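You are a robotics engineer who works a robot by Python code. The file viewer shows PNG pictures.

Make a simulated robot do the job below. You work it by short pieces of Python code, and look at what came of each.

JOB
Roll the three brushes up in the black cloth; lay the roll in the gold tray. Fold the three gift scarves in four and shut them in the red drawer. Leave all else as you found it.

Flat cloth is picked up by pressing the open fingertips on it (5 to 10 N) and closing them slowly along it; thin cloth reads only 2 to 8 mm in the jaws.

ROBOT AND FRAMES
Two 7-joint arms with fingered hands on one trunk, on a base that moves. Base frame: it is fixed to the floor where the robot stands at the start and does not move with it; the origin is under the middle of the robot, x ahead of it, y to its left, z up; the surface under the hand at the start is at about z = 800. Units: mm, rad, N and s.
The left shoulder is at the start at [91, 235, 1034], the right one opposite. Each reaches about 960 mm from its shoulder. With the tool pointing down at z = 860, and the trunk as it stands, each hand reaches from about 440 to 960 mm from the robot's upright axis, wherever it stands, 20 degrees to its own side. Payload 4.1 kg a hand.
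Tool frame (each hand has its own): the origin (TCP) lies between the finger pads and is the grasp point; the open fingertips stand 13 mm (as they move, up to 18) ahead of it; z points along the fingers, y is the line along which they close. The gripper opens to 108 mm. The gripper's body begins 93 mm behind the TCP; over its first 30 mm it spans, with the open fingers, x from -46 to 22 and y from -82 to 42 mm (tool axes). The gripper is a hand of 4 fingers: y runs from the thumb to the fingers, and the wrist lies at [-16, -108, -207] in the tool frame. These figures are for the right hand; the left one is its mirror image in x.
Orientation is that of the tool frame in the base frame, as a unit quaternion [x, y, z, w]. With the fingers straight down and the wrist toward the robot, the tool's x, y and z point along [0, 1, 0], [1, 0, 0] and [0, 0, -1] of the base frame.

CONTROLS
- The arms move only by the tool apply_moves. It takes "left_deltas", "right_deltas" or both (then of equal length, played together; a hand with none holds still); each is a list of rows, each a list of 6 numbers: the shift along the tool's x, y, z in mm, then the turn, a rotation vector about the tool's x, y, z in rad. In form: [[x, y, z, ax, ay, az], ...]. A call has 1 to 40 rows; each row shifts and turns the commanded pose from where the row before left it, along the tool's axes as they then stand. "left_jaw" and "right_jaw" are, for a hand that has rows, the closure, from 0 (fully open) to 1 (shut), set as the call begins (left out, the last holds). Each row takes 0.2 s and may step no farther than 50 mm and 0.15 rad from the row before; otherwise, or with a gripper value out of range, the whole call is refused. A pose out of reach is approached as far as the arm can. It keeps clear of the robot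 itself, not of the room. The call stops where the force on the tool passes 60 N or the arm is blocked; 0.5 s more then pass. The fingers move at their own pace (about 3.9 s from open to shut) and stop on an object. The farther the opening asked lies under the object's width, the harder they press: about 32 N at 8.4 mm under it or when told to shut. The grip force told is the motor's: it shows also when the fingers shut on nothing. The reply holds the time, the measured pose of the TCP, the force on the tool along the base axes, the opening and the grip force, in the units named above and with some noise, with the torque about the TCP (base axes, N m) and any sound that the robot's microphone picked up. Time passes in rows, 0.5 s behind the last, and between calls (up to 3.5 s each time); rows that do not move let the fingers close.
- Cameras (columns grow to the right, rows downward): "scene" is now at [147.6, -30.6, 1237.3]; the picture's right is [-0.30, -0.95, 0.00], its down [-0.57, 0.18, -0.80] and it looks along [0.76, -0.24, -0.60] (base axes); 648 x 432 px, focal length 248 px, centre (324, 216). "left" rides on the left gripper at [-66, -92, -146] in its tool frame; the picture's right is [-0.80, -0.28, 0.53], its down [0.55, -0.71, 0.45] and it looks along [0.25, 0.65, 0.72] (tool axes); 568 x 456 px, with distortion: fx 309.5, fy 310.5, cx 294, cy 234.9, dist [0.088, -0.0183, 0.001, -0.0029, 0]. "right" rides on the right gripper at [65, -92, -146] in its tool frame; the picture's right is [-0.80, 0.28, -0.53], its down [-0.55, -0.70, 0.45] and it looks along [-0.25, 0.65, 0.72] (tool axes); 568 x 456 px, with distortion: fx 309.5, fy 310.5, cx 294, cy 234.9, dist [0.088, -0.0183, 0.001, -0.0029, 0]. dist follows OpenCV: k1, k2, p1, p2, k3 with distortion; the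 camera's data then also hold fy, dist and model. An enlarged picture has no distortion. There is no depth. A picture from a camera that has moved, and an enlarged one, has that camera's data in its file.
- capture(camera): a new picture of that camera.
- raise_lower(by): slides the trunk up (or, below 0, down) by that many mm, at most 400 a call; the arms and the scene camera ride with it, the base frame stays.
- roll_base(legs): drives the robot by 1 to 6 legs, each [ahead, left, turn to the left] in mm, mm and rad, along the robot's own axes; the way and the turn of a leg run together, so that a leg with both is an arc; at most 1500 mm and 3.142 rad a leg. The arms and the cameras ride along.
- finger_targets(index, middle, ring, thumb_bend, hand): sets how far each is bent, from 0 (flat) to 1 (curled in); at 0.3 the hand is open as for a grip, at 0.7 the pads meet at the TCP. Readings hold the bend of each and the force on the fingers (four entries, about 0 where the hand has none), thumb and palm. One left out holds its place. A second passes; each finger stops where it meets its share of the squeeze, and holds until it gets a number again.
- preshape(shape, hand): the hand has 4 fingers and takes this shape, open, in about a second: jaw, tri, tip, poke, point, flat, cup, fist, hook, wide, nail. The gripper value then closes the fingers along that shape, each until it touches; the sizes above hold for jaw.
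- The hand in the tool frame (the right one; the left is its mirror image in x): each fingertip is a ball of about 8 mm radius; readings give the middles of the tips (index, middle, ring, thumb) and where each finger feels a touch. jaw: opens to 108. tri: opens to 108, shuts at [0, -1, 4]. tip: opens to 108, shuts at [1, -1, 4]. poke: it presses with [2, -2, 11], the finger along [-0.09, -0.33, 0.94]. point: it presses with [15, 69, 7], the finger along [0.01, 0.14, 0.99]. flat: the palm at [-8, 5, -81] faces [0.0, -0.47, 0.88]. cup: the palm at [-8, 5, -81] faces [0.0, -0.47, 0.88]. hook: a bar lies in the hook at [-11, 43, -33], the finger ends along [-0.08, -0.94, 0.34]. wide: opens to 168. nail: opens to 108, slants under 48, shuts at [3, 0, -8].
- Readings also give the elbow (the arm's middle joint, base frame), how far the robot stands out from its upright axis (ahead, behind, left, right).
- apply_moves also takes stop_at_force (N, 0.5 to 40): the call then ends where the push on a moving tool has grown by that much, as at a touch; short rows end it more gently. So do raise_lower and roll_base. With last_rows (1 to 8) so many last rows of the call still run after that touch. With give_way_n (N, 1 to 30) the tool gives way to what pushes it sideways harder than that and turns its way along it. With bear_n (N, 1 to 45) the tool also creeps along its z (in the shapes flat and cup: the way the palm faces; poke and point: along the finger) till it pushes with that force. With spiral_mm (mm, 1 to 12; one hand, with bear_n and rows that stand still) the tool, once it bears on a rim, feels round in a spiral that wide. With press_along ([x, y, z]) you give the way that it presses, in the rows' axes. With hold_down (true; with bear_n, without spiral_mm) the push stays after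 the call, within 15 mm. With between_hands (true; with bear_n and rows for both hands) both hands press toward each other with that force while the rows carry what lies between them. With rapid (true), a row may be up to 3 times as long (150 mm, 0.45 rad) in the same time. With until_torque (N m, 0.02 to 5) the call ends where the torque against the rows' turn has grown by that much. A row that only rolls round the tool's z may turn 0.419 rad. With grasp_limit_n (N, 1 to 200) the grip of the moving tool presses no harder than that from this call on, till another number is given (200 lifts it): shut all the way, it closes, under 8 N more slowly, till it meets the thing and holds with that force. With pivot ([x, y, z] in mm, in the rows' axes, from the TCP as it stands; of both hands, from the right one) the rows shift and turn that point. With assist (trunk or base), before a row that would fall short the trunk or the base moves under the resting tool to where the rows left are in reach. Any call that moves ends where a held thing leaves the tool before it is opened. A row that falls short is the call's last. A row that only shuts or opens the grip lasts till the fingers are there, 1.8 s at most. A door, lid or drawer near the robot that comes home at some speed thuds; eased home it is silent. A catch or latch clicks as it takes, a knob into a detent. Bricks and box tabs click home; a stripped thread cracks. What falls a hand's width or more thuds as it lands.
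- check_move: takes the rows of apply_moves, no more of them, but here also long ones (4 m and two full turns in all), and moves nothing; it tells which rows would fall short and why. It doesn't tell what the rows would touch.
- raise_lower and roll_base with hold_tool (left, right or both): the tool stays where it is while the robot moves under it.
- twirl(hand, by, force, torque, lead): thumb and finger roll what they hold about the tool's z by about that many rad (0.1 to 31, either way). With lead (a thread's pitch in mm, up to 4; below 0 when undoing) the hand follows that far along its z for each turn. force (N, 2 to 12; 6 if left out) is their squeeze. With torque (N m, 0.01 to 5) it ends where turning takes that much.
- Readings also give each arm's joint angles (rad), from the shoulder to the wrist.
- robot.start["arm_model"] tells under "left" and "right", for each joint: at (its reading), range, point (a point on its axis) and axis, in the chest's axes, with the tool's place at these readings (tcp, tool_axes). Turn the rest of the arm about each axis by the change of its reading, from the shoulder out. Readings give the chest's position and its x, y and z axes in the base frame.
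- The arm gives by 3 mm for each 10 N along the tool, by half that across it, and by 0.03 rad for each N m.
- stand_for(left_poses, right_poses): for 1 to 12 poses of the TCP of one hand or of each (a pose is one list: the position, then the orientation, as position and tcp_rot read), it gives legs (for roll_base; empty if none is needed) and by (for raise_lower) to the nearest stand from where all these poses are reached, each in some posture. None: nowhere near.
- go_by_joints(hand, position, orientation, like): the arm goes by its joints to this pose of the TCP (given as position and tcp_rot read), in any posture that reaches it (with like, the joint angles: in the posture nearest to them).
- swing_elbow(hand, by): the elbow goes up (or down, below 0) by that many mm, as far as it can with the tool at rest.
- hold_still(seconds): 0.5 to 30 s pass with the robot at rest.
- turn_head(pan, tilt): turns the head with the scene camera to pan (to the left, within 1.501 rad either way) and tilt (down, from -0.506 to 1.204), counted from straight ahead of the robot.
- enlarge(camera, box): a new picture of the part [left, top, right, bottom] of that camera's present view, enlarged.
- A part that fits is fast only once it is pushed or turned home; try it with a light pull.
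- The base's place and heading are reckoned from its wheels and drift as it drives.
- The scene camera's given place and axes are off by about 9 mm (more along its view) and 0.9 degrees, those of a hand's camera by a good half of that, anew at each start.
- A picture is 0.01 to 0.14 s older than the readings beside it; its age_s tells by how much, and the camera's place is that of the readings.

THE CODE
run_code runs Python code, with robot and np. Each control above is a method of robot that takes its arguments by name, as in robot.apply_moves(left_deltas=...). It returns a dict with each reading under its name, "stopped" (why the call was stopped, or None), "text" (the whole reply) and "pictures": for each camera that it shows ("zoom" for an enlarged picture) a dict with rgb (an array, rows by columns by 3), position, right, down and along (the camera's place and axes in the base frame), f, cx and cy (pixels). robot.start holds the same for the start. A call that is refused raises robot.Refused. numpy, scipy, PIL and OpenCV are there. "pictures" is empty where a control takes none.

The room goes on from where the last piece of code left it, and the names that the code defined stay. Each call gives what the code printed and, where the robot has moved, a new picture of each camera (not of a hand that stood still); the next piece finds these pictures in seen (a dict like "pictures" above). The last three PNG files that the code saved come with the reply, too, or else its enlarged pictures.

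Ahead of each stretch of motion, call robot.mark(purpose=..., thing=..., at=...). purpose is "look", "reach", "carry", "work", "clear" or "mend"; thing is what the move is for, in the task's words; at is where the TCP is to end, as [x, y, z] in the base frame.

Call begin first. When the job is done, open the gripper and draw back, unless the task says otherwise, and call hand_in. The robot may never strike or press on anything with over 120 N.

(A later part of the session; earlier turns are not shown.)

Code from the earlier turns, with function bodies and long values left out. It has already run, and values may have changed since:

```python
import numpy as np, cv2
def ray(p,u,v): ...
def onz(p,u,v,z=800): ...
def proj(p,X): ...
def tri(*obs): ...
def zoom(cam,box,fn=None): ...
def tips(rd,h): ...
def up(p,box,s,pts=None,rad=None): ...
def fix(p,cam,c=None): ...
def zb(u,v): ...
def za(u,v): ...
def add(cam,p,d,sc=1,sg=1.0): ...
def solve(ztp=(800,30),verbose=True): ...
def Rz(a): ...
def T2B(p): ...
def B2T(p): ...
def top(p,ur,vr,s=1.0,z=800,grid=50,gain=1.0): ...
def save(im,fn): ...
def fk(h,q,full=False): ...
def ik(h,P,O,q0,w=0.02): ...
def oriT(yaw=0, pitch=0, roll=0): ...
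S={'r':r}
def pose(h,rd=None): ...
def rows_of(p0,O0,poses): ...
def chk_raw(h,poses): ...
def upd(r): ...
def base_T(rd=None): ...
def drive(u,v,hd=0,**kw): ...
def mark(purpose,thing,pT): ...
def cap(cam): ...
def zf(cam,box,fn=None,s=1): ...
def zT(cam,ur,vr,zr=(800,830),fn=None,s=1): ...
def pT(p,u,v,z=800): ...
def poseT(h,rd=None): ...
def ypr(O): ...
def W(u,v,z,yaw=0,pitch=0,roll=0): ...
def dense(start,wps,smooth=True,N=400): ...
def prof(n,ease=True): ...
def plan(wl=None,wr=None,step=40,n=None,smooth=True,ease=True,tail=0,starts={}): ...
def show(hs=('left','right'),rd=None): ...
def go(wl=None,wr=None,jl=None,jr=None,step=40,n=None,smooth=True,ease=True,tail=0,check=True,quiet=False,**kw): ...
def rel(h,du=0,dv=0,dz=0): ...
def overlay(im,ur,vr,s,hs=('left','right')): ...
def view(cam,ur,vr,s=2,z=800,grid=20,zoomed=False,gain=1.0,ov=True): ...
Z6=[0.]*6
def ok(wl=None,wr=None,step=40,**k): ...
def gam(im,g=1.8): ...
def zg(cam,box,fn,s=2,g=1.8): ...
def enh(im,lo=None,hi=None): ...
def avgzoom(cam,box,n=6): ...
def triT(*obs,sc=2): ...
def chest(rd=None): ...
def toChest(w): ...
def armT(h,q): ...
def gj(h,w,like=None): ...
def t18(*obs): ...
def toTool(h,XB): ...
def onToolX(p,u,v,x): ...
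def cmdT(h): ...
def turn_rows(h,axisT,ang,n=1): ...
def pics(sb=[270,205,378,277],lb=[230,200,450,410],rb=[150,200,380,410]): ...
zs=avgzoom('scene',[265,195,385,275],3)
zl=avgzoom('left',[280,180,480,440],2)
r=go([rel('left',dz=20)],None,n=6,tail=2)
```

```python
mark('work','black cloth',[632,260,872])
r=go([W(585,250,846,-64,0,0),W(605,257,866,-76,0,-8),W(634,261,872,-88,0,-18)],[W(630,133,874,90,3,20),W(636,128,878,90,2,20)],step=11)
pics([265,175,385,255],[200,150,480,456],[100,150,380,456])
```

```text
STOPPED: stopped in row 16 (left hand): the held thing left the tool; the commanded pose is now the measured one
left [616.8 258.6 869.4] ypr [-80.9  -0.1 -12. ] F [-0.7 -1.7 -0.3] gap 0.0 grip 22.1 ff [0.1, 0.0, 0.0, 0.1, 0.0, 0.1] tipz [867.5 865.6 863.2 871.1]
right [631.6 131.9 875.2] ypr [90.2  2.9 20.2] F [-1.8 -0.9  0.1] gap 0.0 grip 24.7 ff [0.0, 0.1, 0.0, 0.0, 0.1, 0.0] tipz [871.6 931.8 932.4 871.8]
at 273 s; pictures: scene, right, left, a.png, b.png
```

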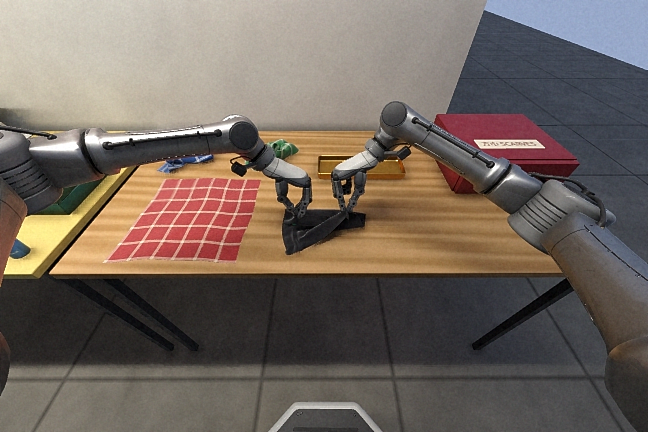

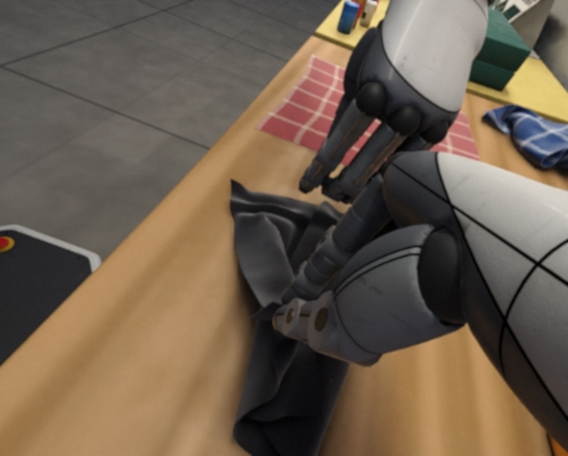

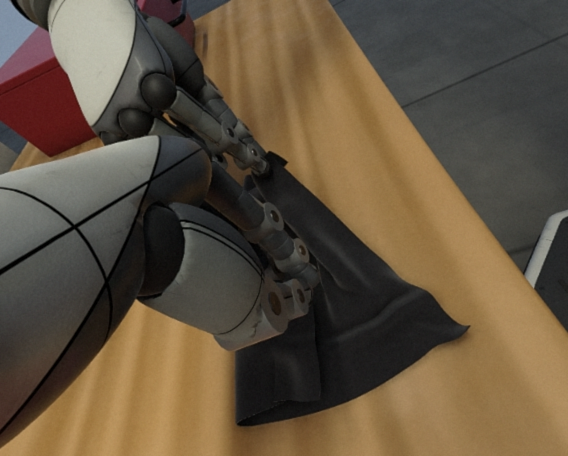

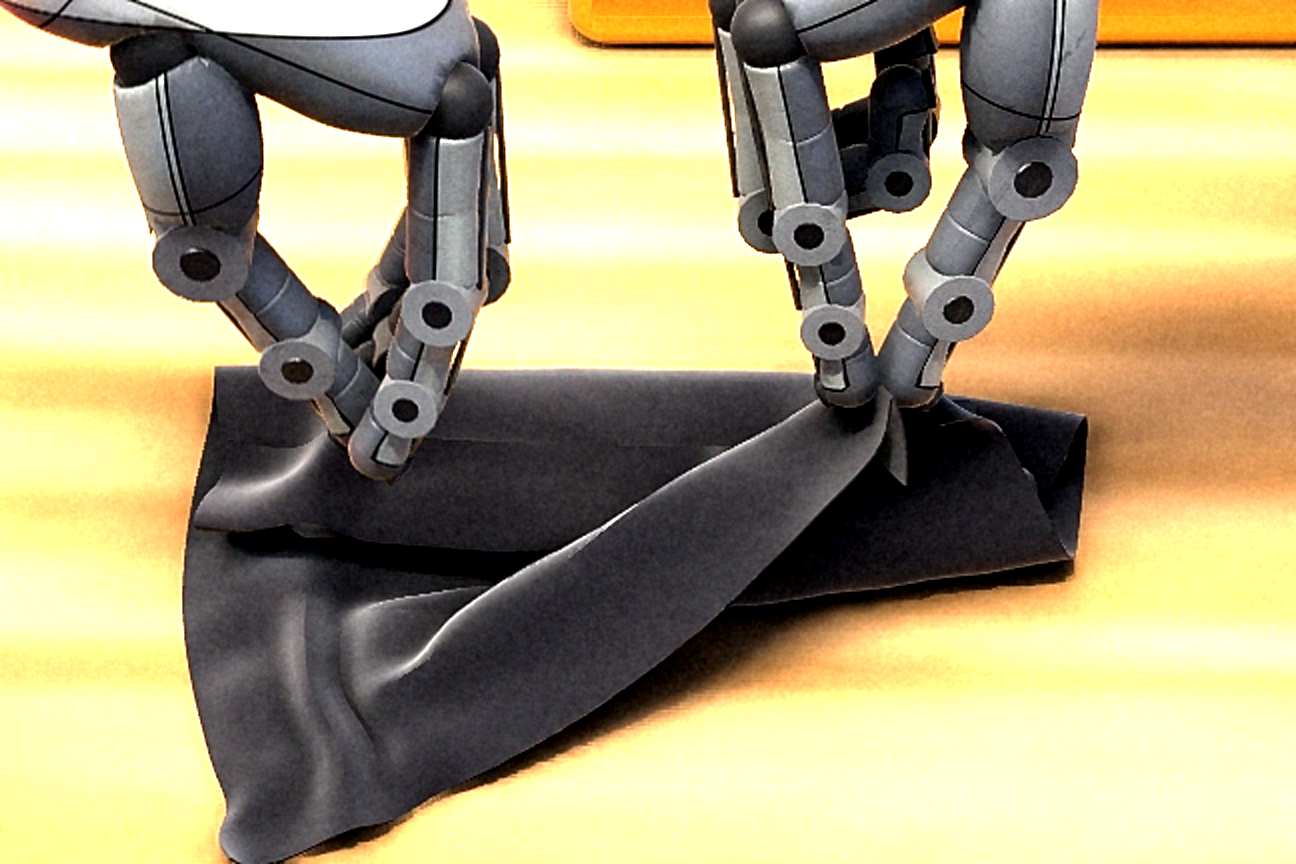

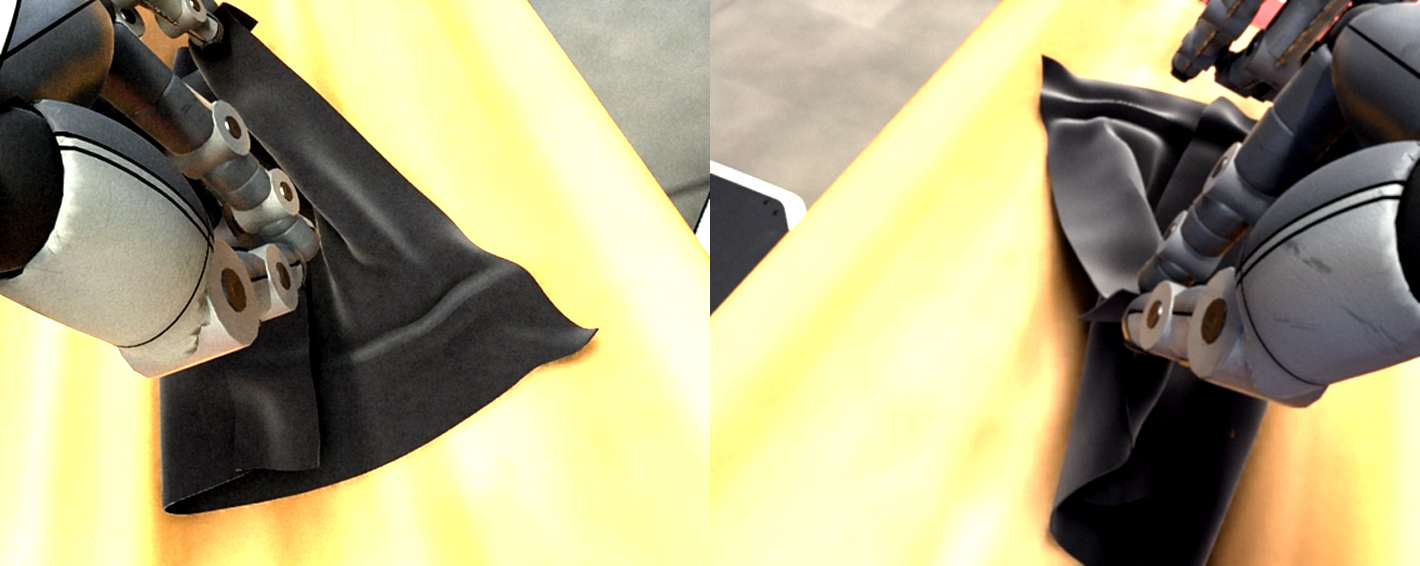

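```python
zs=avgzoom('scene',[265,195,385,275],3)
zl=avgzoom('left',[280,180,500,440],2)
save(np.hstack([enh(top(zs,(500,660),(170,330),4,802,10),10,130),enh(top(zl,(500,660),(170,330),4,802,10),8,100)]),'a.png')
print(S['r']['left_joint angles'],S['r']['left_elbow'])
```

```text
[1.279, 0.923, -1.267, 1.801, 1.915, -0.923, -0.372] [594.0, 480.0, 1132.0]
at 276 s; pictures: a.png
```

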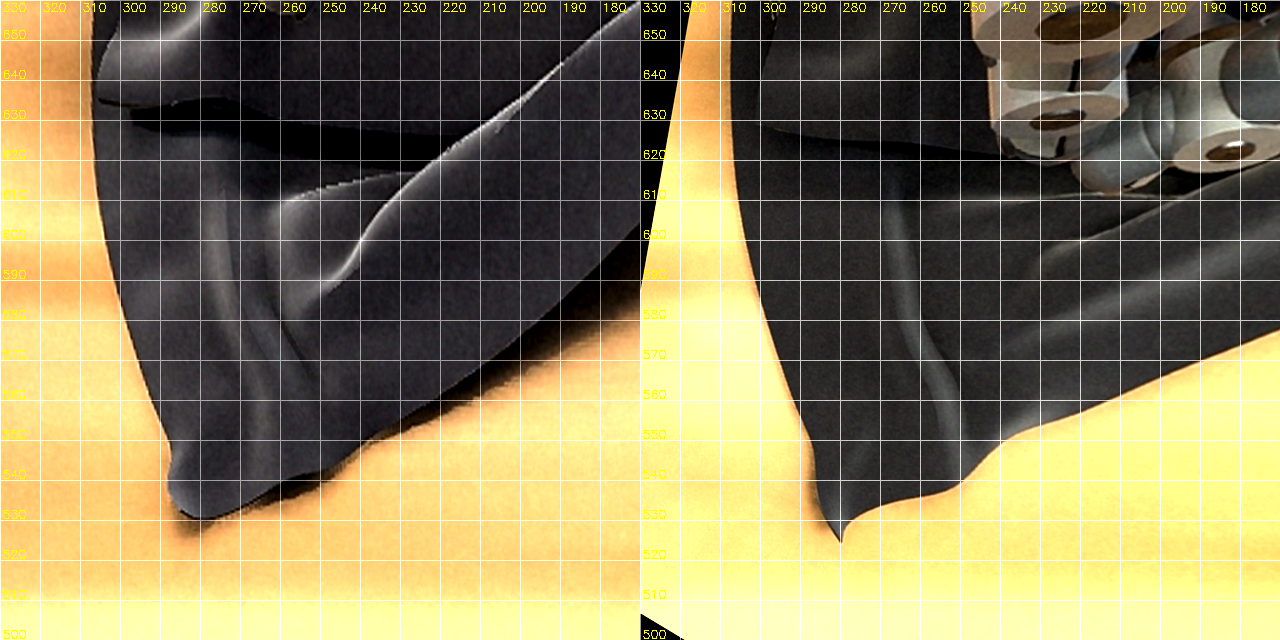

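```python
show('lr') if False else None
print(poseT('left'), poseT('right'))
```

```text
(array([616.789, 258.65 , 869.4  ]), array([[ 0.966,  0.158, -0.205],
       [ 0.155, -0.987, -0.031],
       [-0.208, -0.002, -0.978]])) (array([631.646, 131.872, 875.2  ]), array([[-0.938, -0.003, -0.346],
       [-0.021,  0.999,  0.047],
       [ 0.345,  0.051, -0.937]]))
at 276 s; pictures: none, as the robot has not moved
```

```python
pics()
save(cap('scene')['rgb'],'c.png')
show()
```

```text
left [616.8 258.6 869.4] ypr [-80.9  -0.1 -12. ] F [-0.7 -1.7 -0.3] gap 0.0 grip 22.1 ff [0.1, 0.0, 0.0, 0.1, 0.0, 0.1] tipz [867.5 865.6 863.2 871.1]
right [631.6 131.9 875.2] ypr [90.2  2.9 20.2] F [-1.8 -0.9  0.1] gap 0.0 grip 24.7 ff [0.0, 0.1, 0.0, 0.0, 0.1, 0.0] tipz [871.6 931.8 932.4 871.8]
at 276 s; pictures: a.png, b.png, c.png
```

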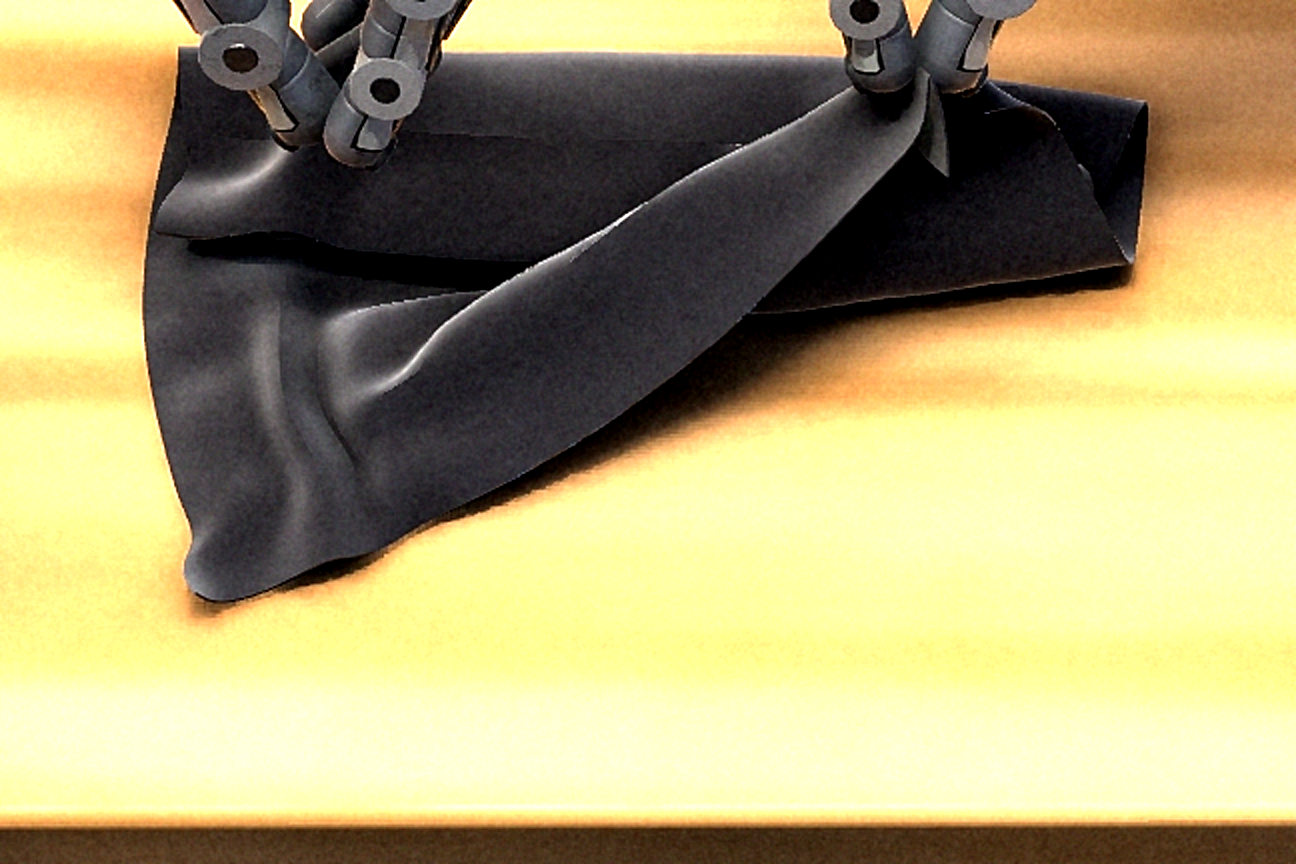

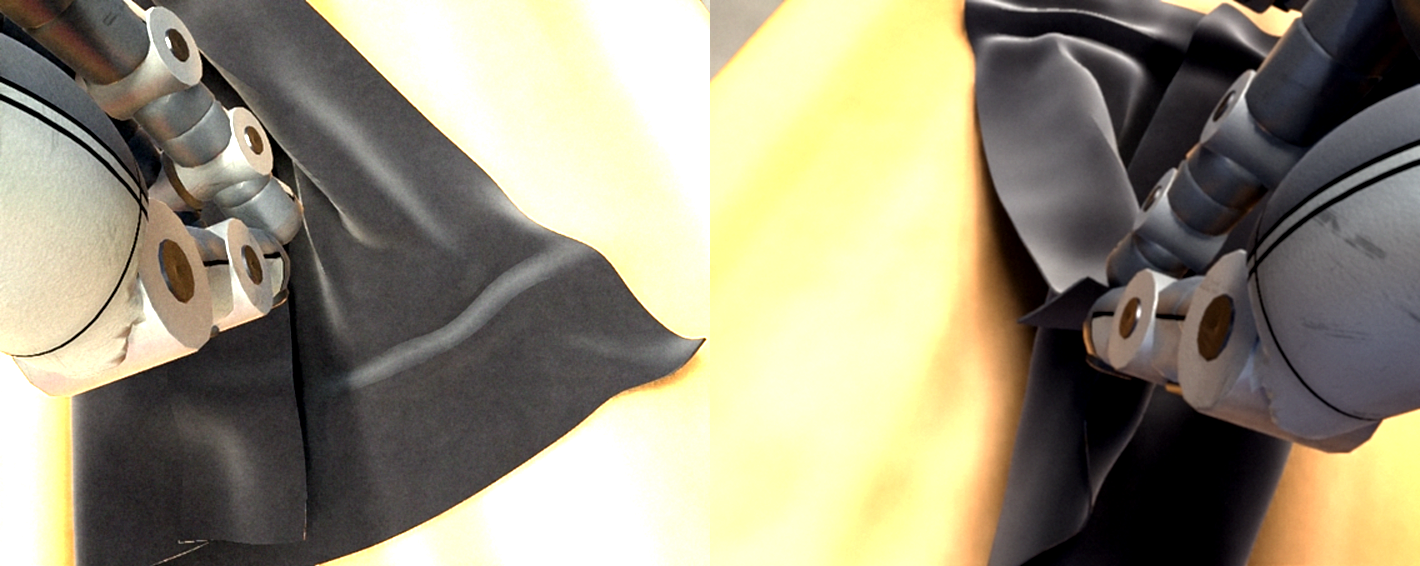

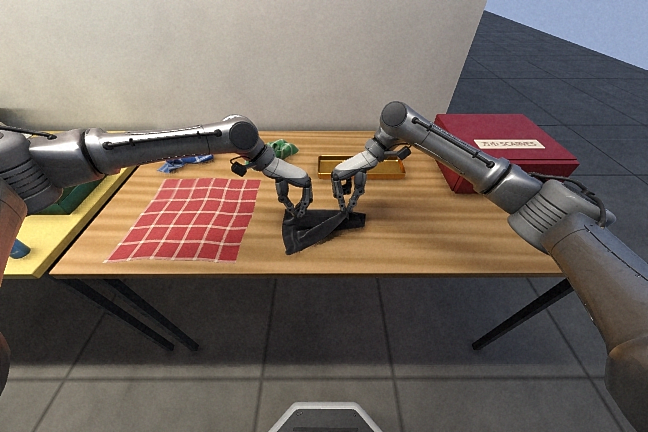

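```python
mark('mend','near-left corner of the black cloth',[557,256,813])
upd(robot.preshape(shape='tip',hand='left'))
r=go([W(580,258,855,-70,0.5,-4),W(557,256,826,-65,0.5,0)],[W(626,139,868,90,4,16),W(620,146,860,90,6,12)],jl=.68,n=10,tail=3)
save(view('scene',(490,700),(100,340),s=4,zoomed=True,gain=1.8),'c.png')
pics()
```

```text
left [556.8 255.5 826.7] ypr [-65.2   0.7  -0.3] F [ 0.   0.  -0.1] gap 33.4 grip 0.1 ff [0.0, 0.0, 0.1, 0.0, 0.0, 0.0] tipz [823.  877.7 887.  824.1]
right [619.9 146.  860.7] ypr [90.   5.9 12.3] F [-1.4 -2.5  0.9] gap 0.0 grip 25.7 ff [0.0, 0.0, 0.0, 0.0, 0.1, 0.0] tipz [856.8 920.6 923.9 856.6]
at 280 s; pictures: scene, right, left, c.png, a.png, b.png
```

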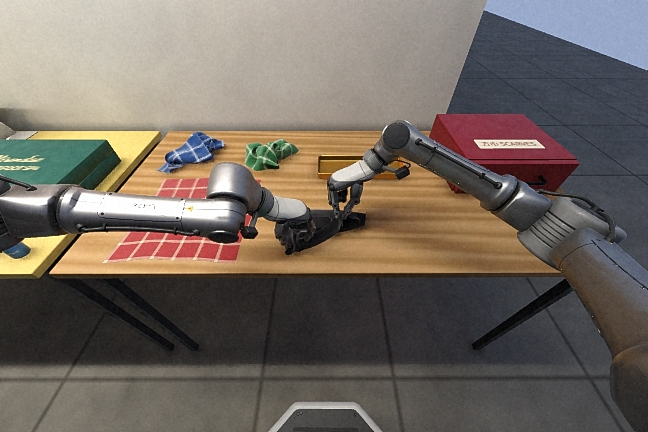

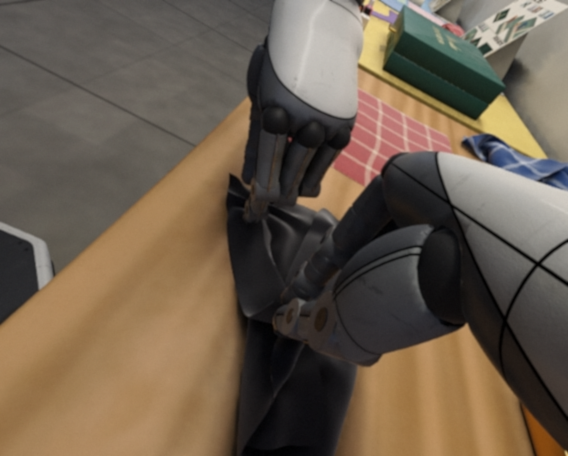

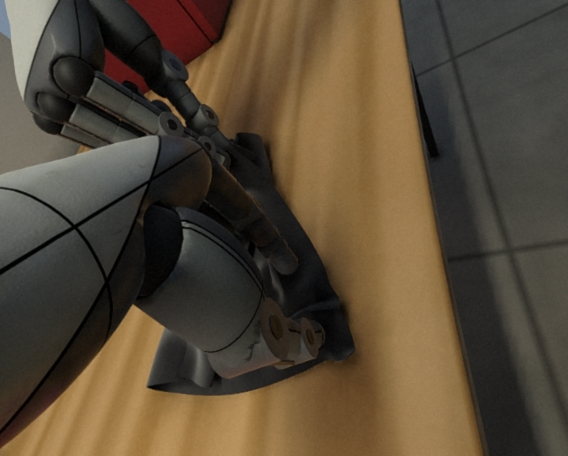

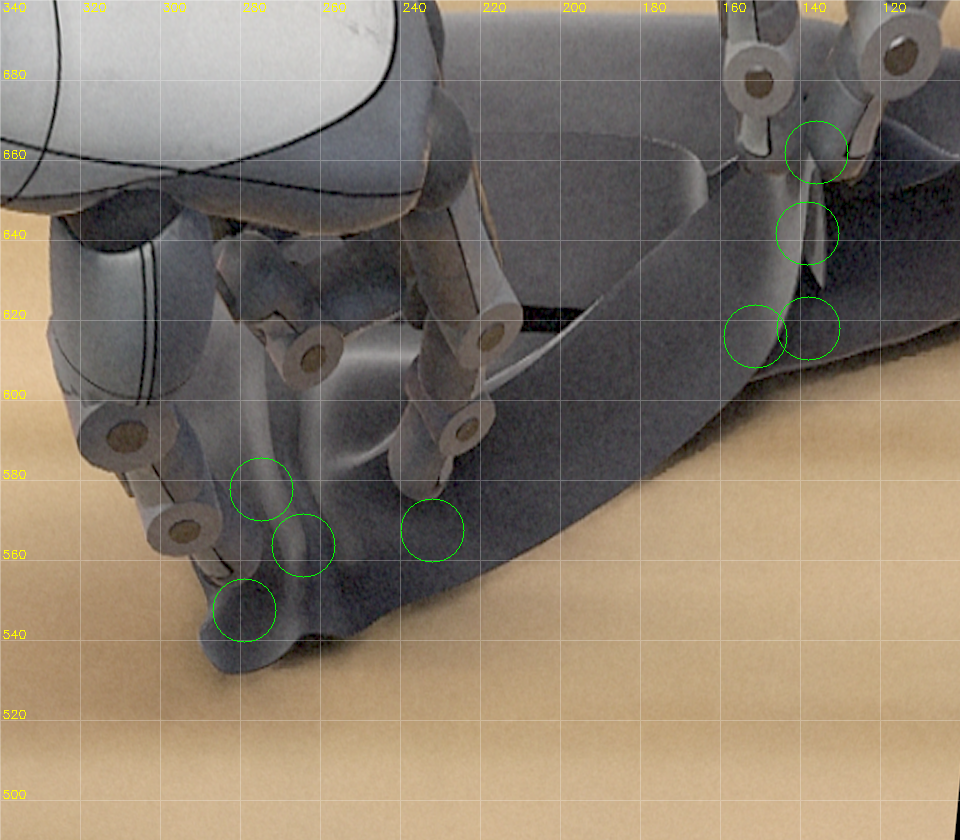

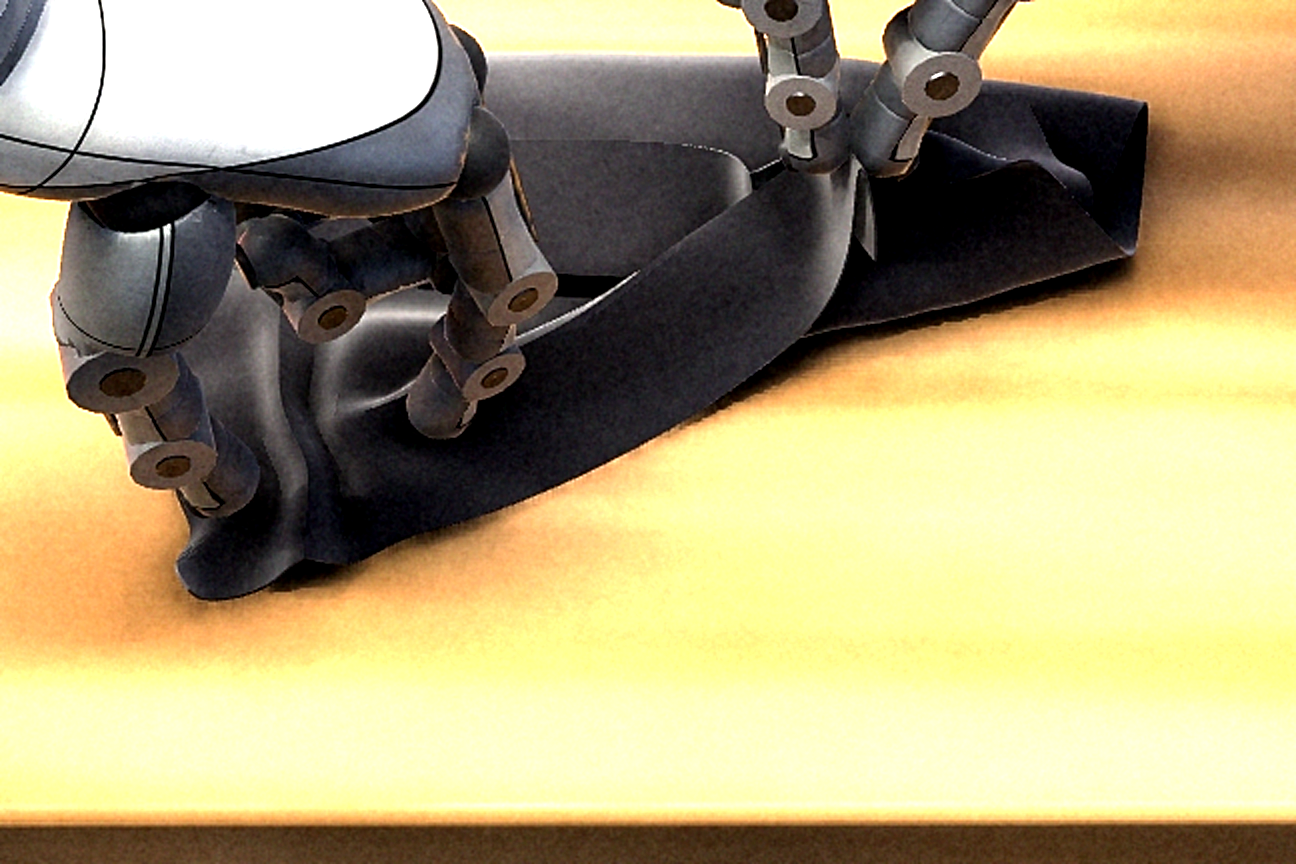

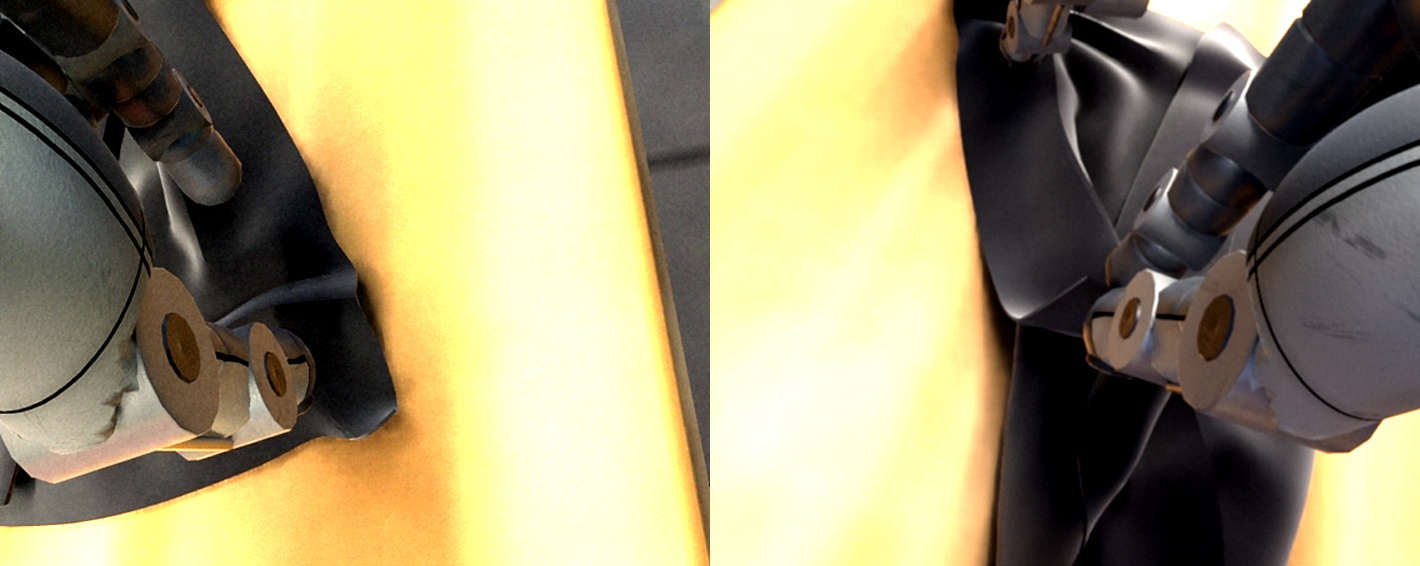

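```python
mark('reach','near-left corner of the black cloth',[558,254,812])
r=go([W(558,254.5,810.5,-65,0.5,0)],None,n=4,tail=3)
```

```text
left [558.5 254.8 812.2] ypr [-65.2   0.5   0.3] F [ 0.8 -0.6  6.1] gap 37.4 grip 4.5 ff [0.7, 0.0, 0.0, 0.0, 0.0, 0.0] tipz [808.8 863.3 872.8 810. ]
at 282 s; pictures: scene, left
```

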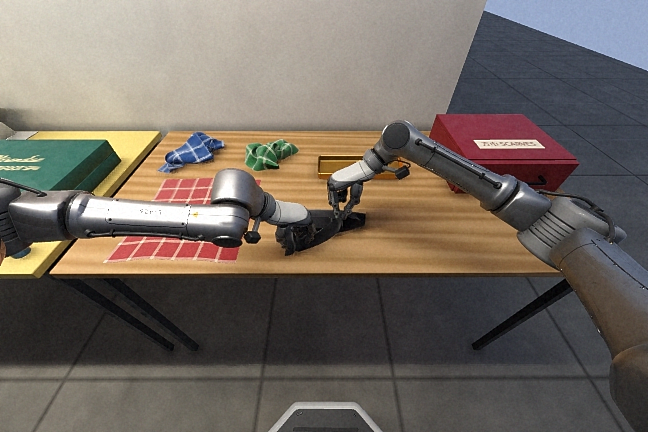

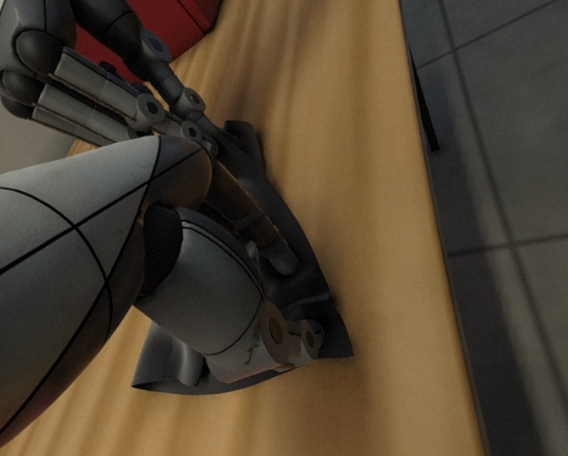

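```python
r=upd(robot.apply_moves(left_deltas=[Z6]*9,left_jaw=1.0,grasp_limit_n=25))
show()
pics()
```

```text
left [558.1 254.5 812.3] ypr [-65.2   0.5   0.3] F [-0.9 -0.1  5.5] gap 8.6 grip 25.3 ff [0.0, 0.0, 0.0, 0.0, 0.0, 0.0] tipz [810.3 875.5 883.5 811.2]
right [619.6 146.  860.1] ypr [90.   5.9 12.3] F [-0.9 -1.8  0.7] gap 0.0 grip 25.4 ff [0.0, 0.1, 0.1, 0.0, 0.0, 0.0] tipz [856.2 920.  923.3 856. ]
at 285 s; pictures: scene, left, a.png, b.png
```

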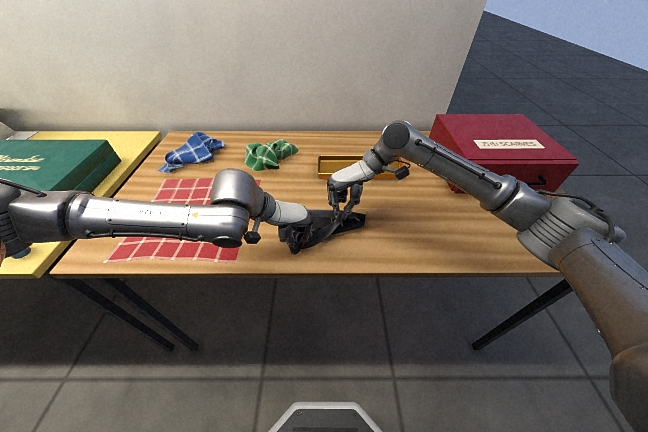

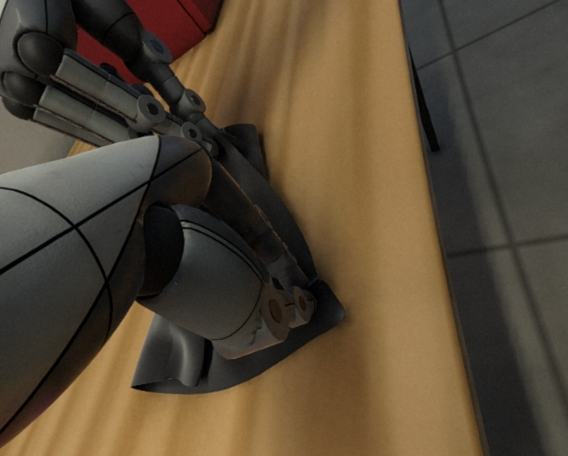

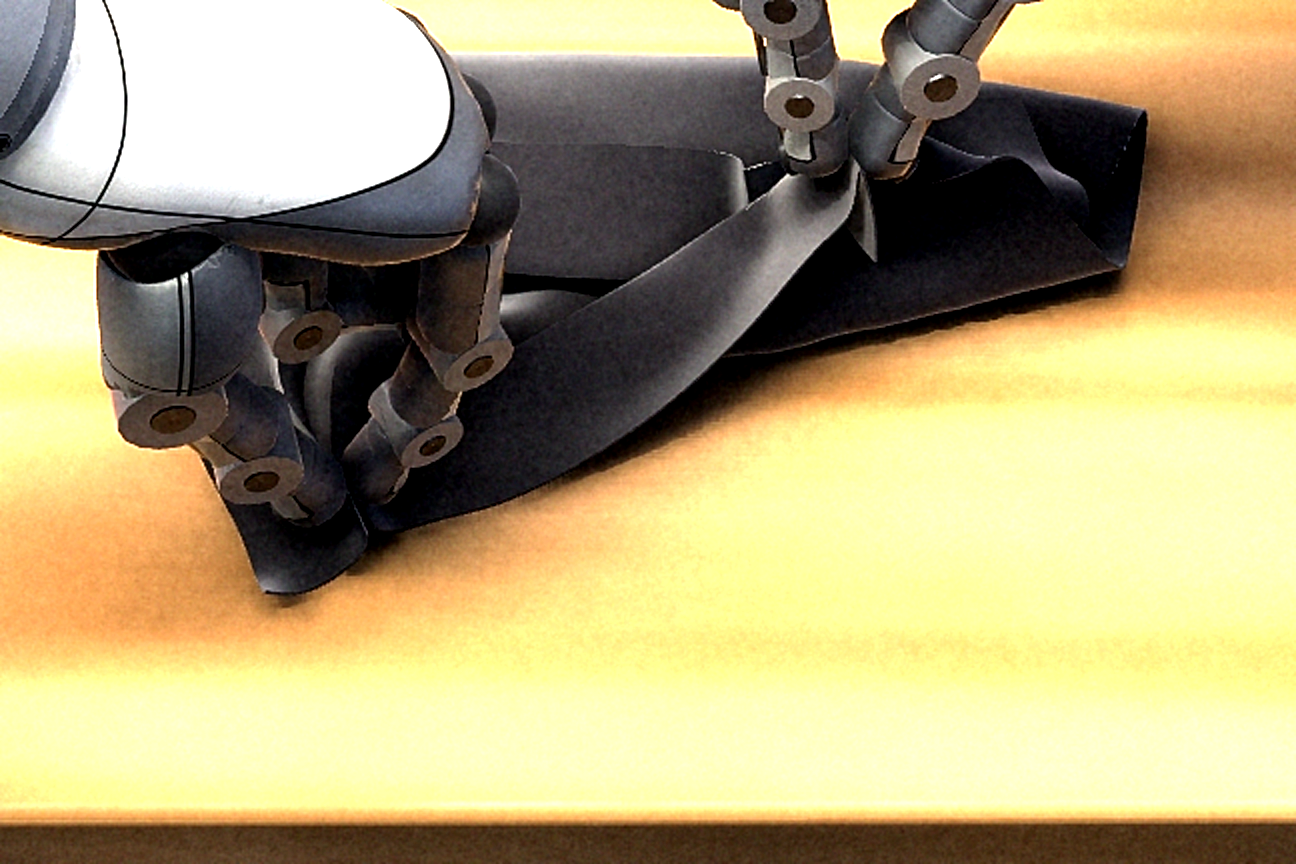

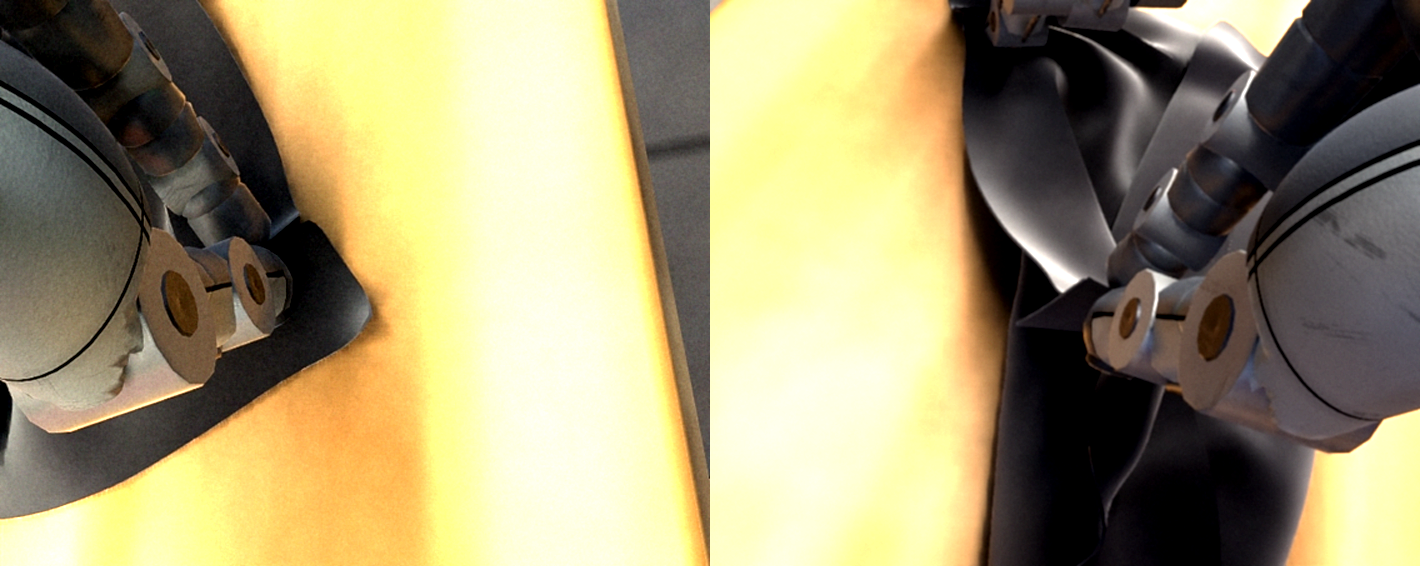

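```python
mark('work','black cloth: near flap over the brushes',[605,260,856])
r=upd(robot.apply_moves(left_deltas=[Z6]*2))
show(['left'])
r=go([W(565,254,826,-67,1,0),W(585,256,846,-76,3,-5),W(608,258,858,-84,5,-10)],[W(620,146,861,90,6,12)]*1,n=12)
pics()
```

```text
left [558.1 254.6 812.3] ypr [-65.2   0.5   0.3] F [-1.  -0.1  5.4] gap 8.6 grip 24.8 ff [0.1, 0.1, 0.0, 0.0, 0.0, 0.0] tipz [810.3 875.5 883.5 811.2]
left [608.6 258.3 855.8] ypr [-83.7   4.9 -10.3] F [-0.5 -0.2 -0.3] gap 2.9 grip 24.7 ff [0.0, 0.1, 0.1, 0.1, 0.0, 0.1] tipz [853.5 915.7 920.3 853. ]
right [619.9 145.6 861.1] ypr [90.1  5.9 11.7] F [-0.6 -2.5 -0.7] gap 0.0 grip 25.1 ff [0.0, 0.0, 0.1, 0.0, 0.1, 0.1] tipz [857.1 921.2 924.7 857. ]
at 289 s; pictures: scene, left, a.png, b.png
```

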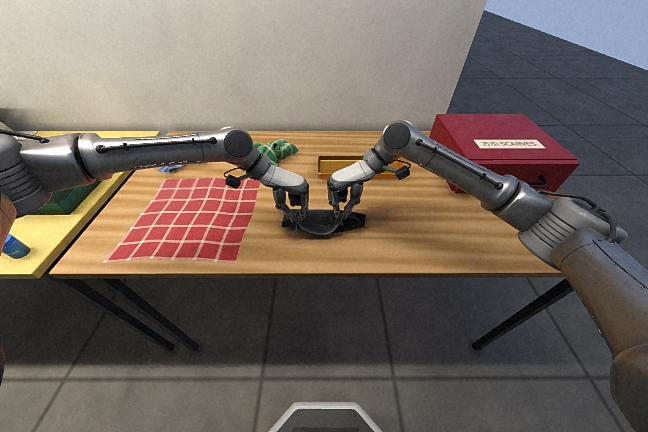

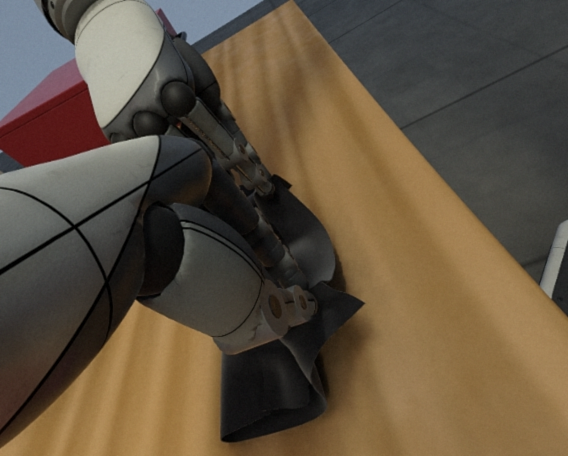

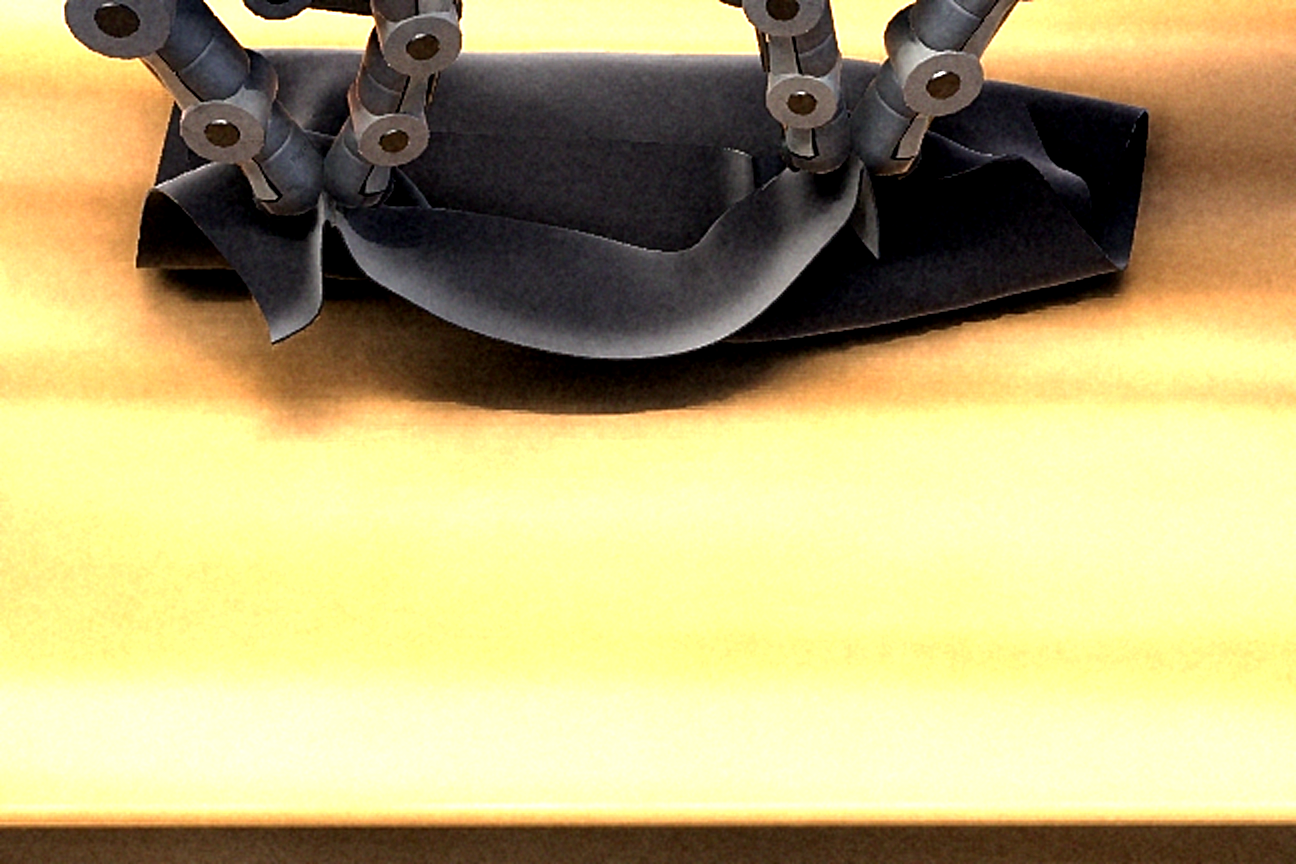

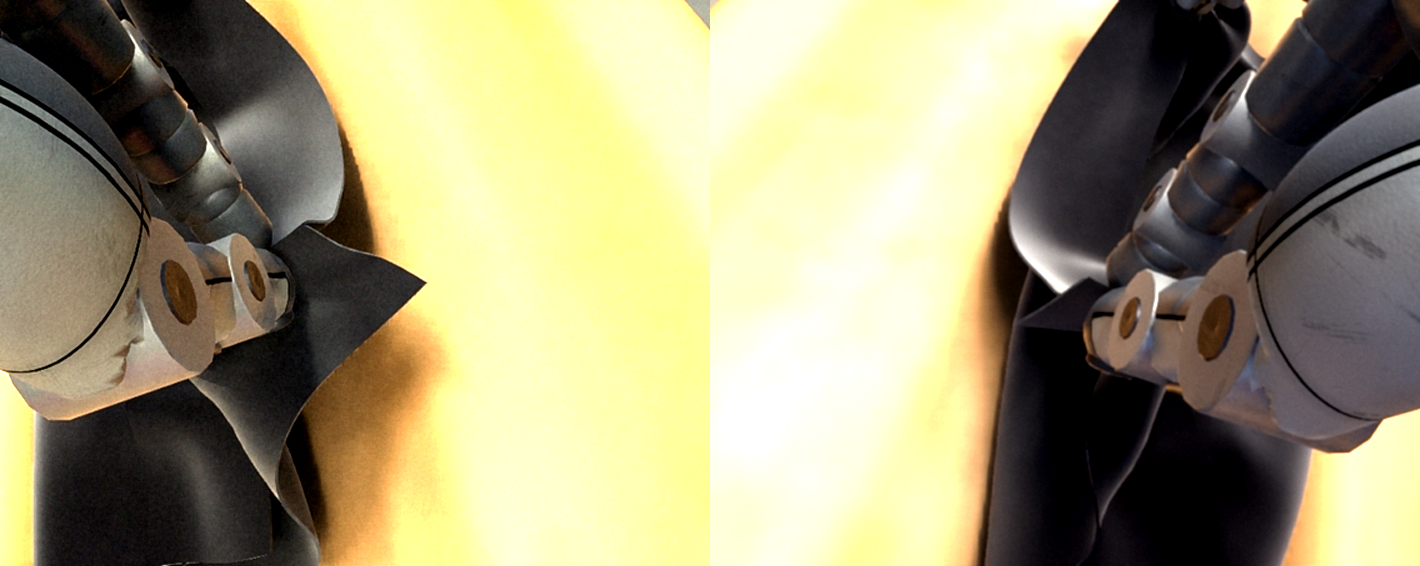

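```python
mark('work','black cloth: near flap over the brushes',[672,258,856])
r=go([W(630,258,870,-88,6,-18),W(652,258,868,-90,6,-26),W(672,258,856,-90,6,-30)],
     [W(634,136,870,90,6,18),W(653,129,868,90,6,26),W(672,126,856,90,6,30)],n=12)
pics(sb=[270,190,378,262],lb=[200,180,450,450],rb=[120,180,380,450])
```

```text
left [672.3 257.8 856. ] ypr [-90.1   6.2 -29.7] F [ 1.3 -1.2 -0.1] gap 2.6 grip 24.8 ff [0.0, 0.0, 0.1, 0.1, 0.1, 0.1] tipz [854.9 905.5 903.6 853.5]
right [673.  126.6 855.4] ypr [89.8  6.2 30. ] F [-0.4 -2.  -0.4] gap 0.0 grip 24.7 ff [0.0, 0.0, 0.0, 0.0, 0.0, 0.1] tipz [852.9 905.8 902.8 852. ]
at 292 s; pictures: scene, right, left, a.png, b.png
```

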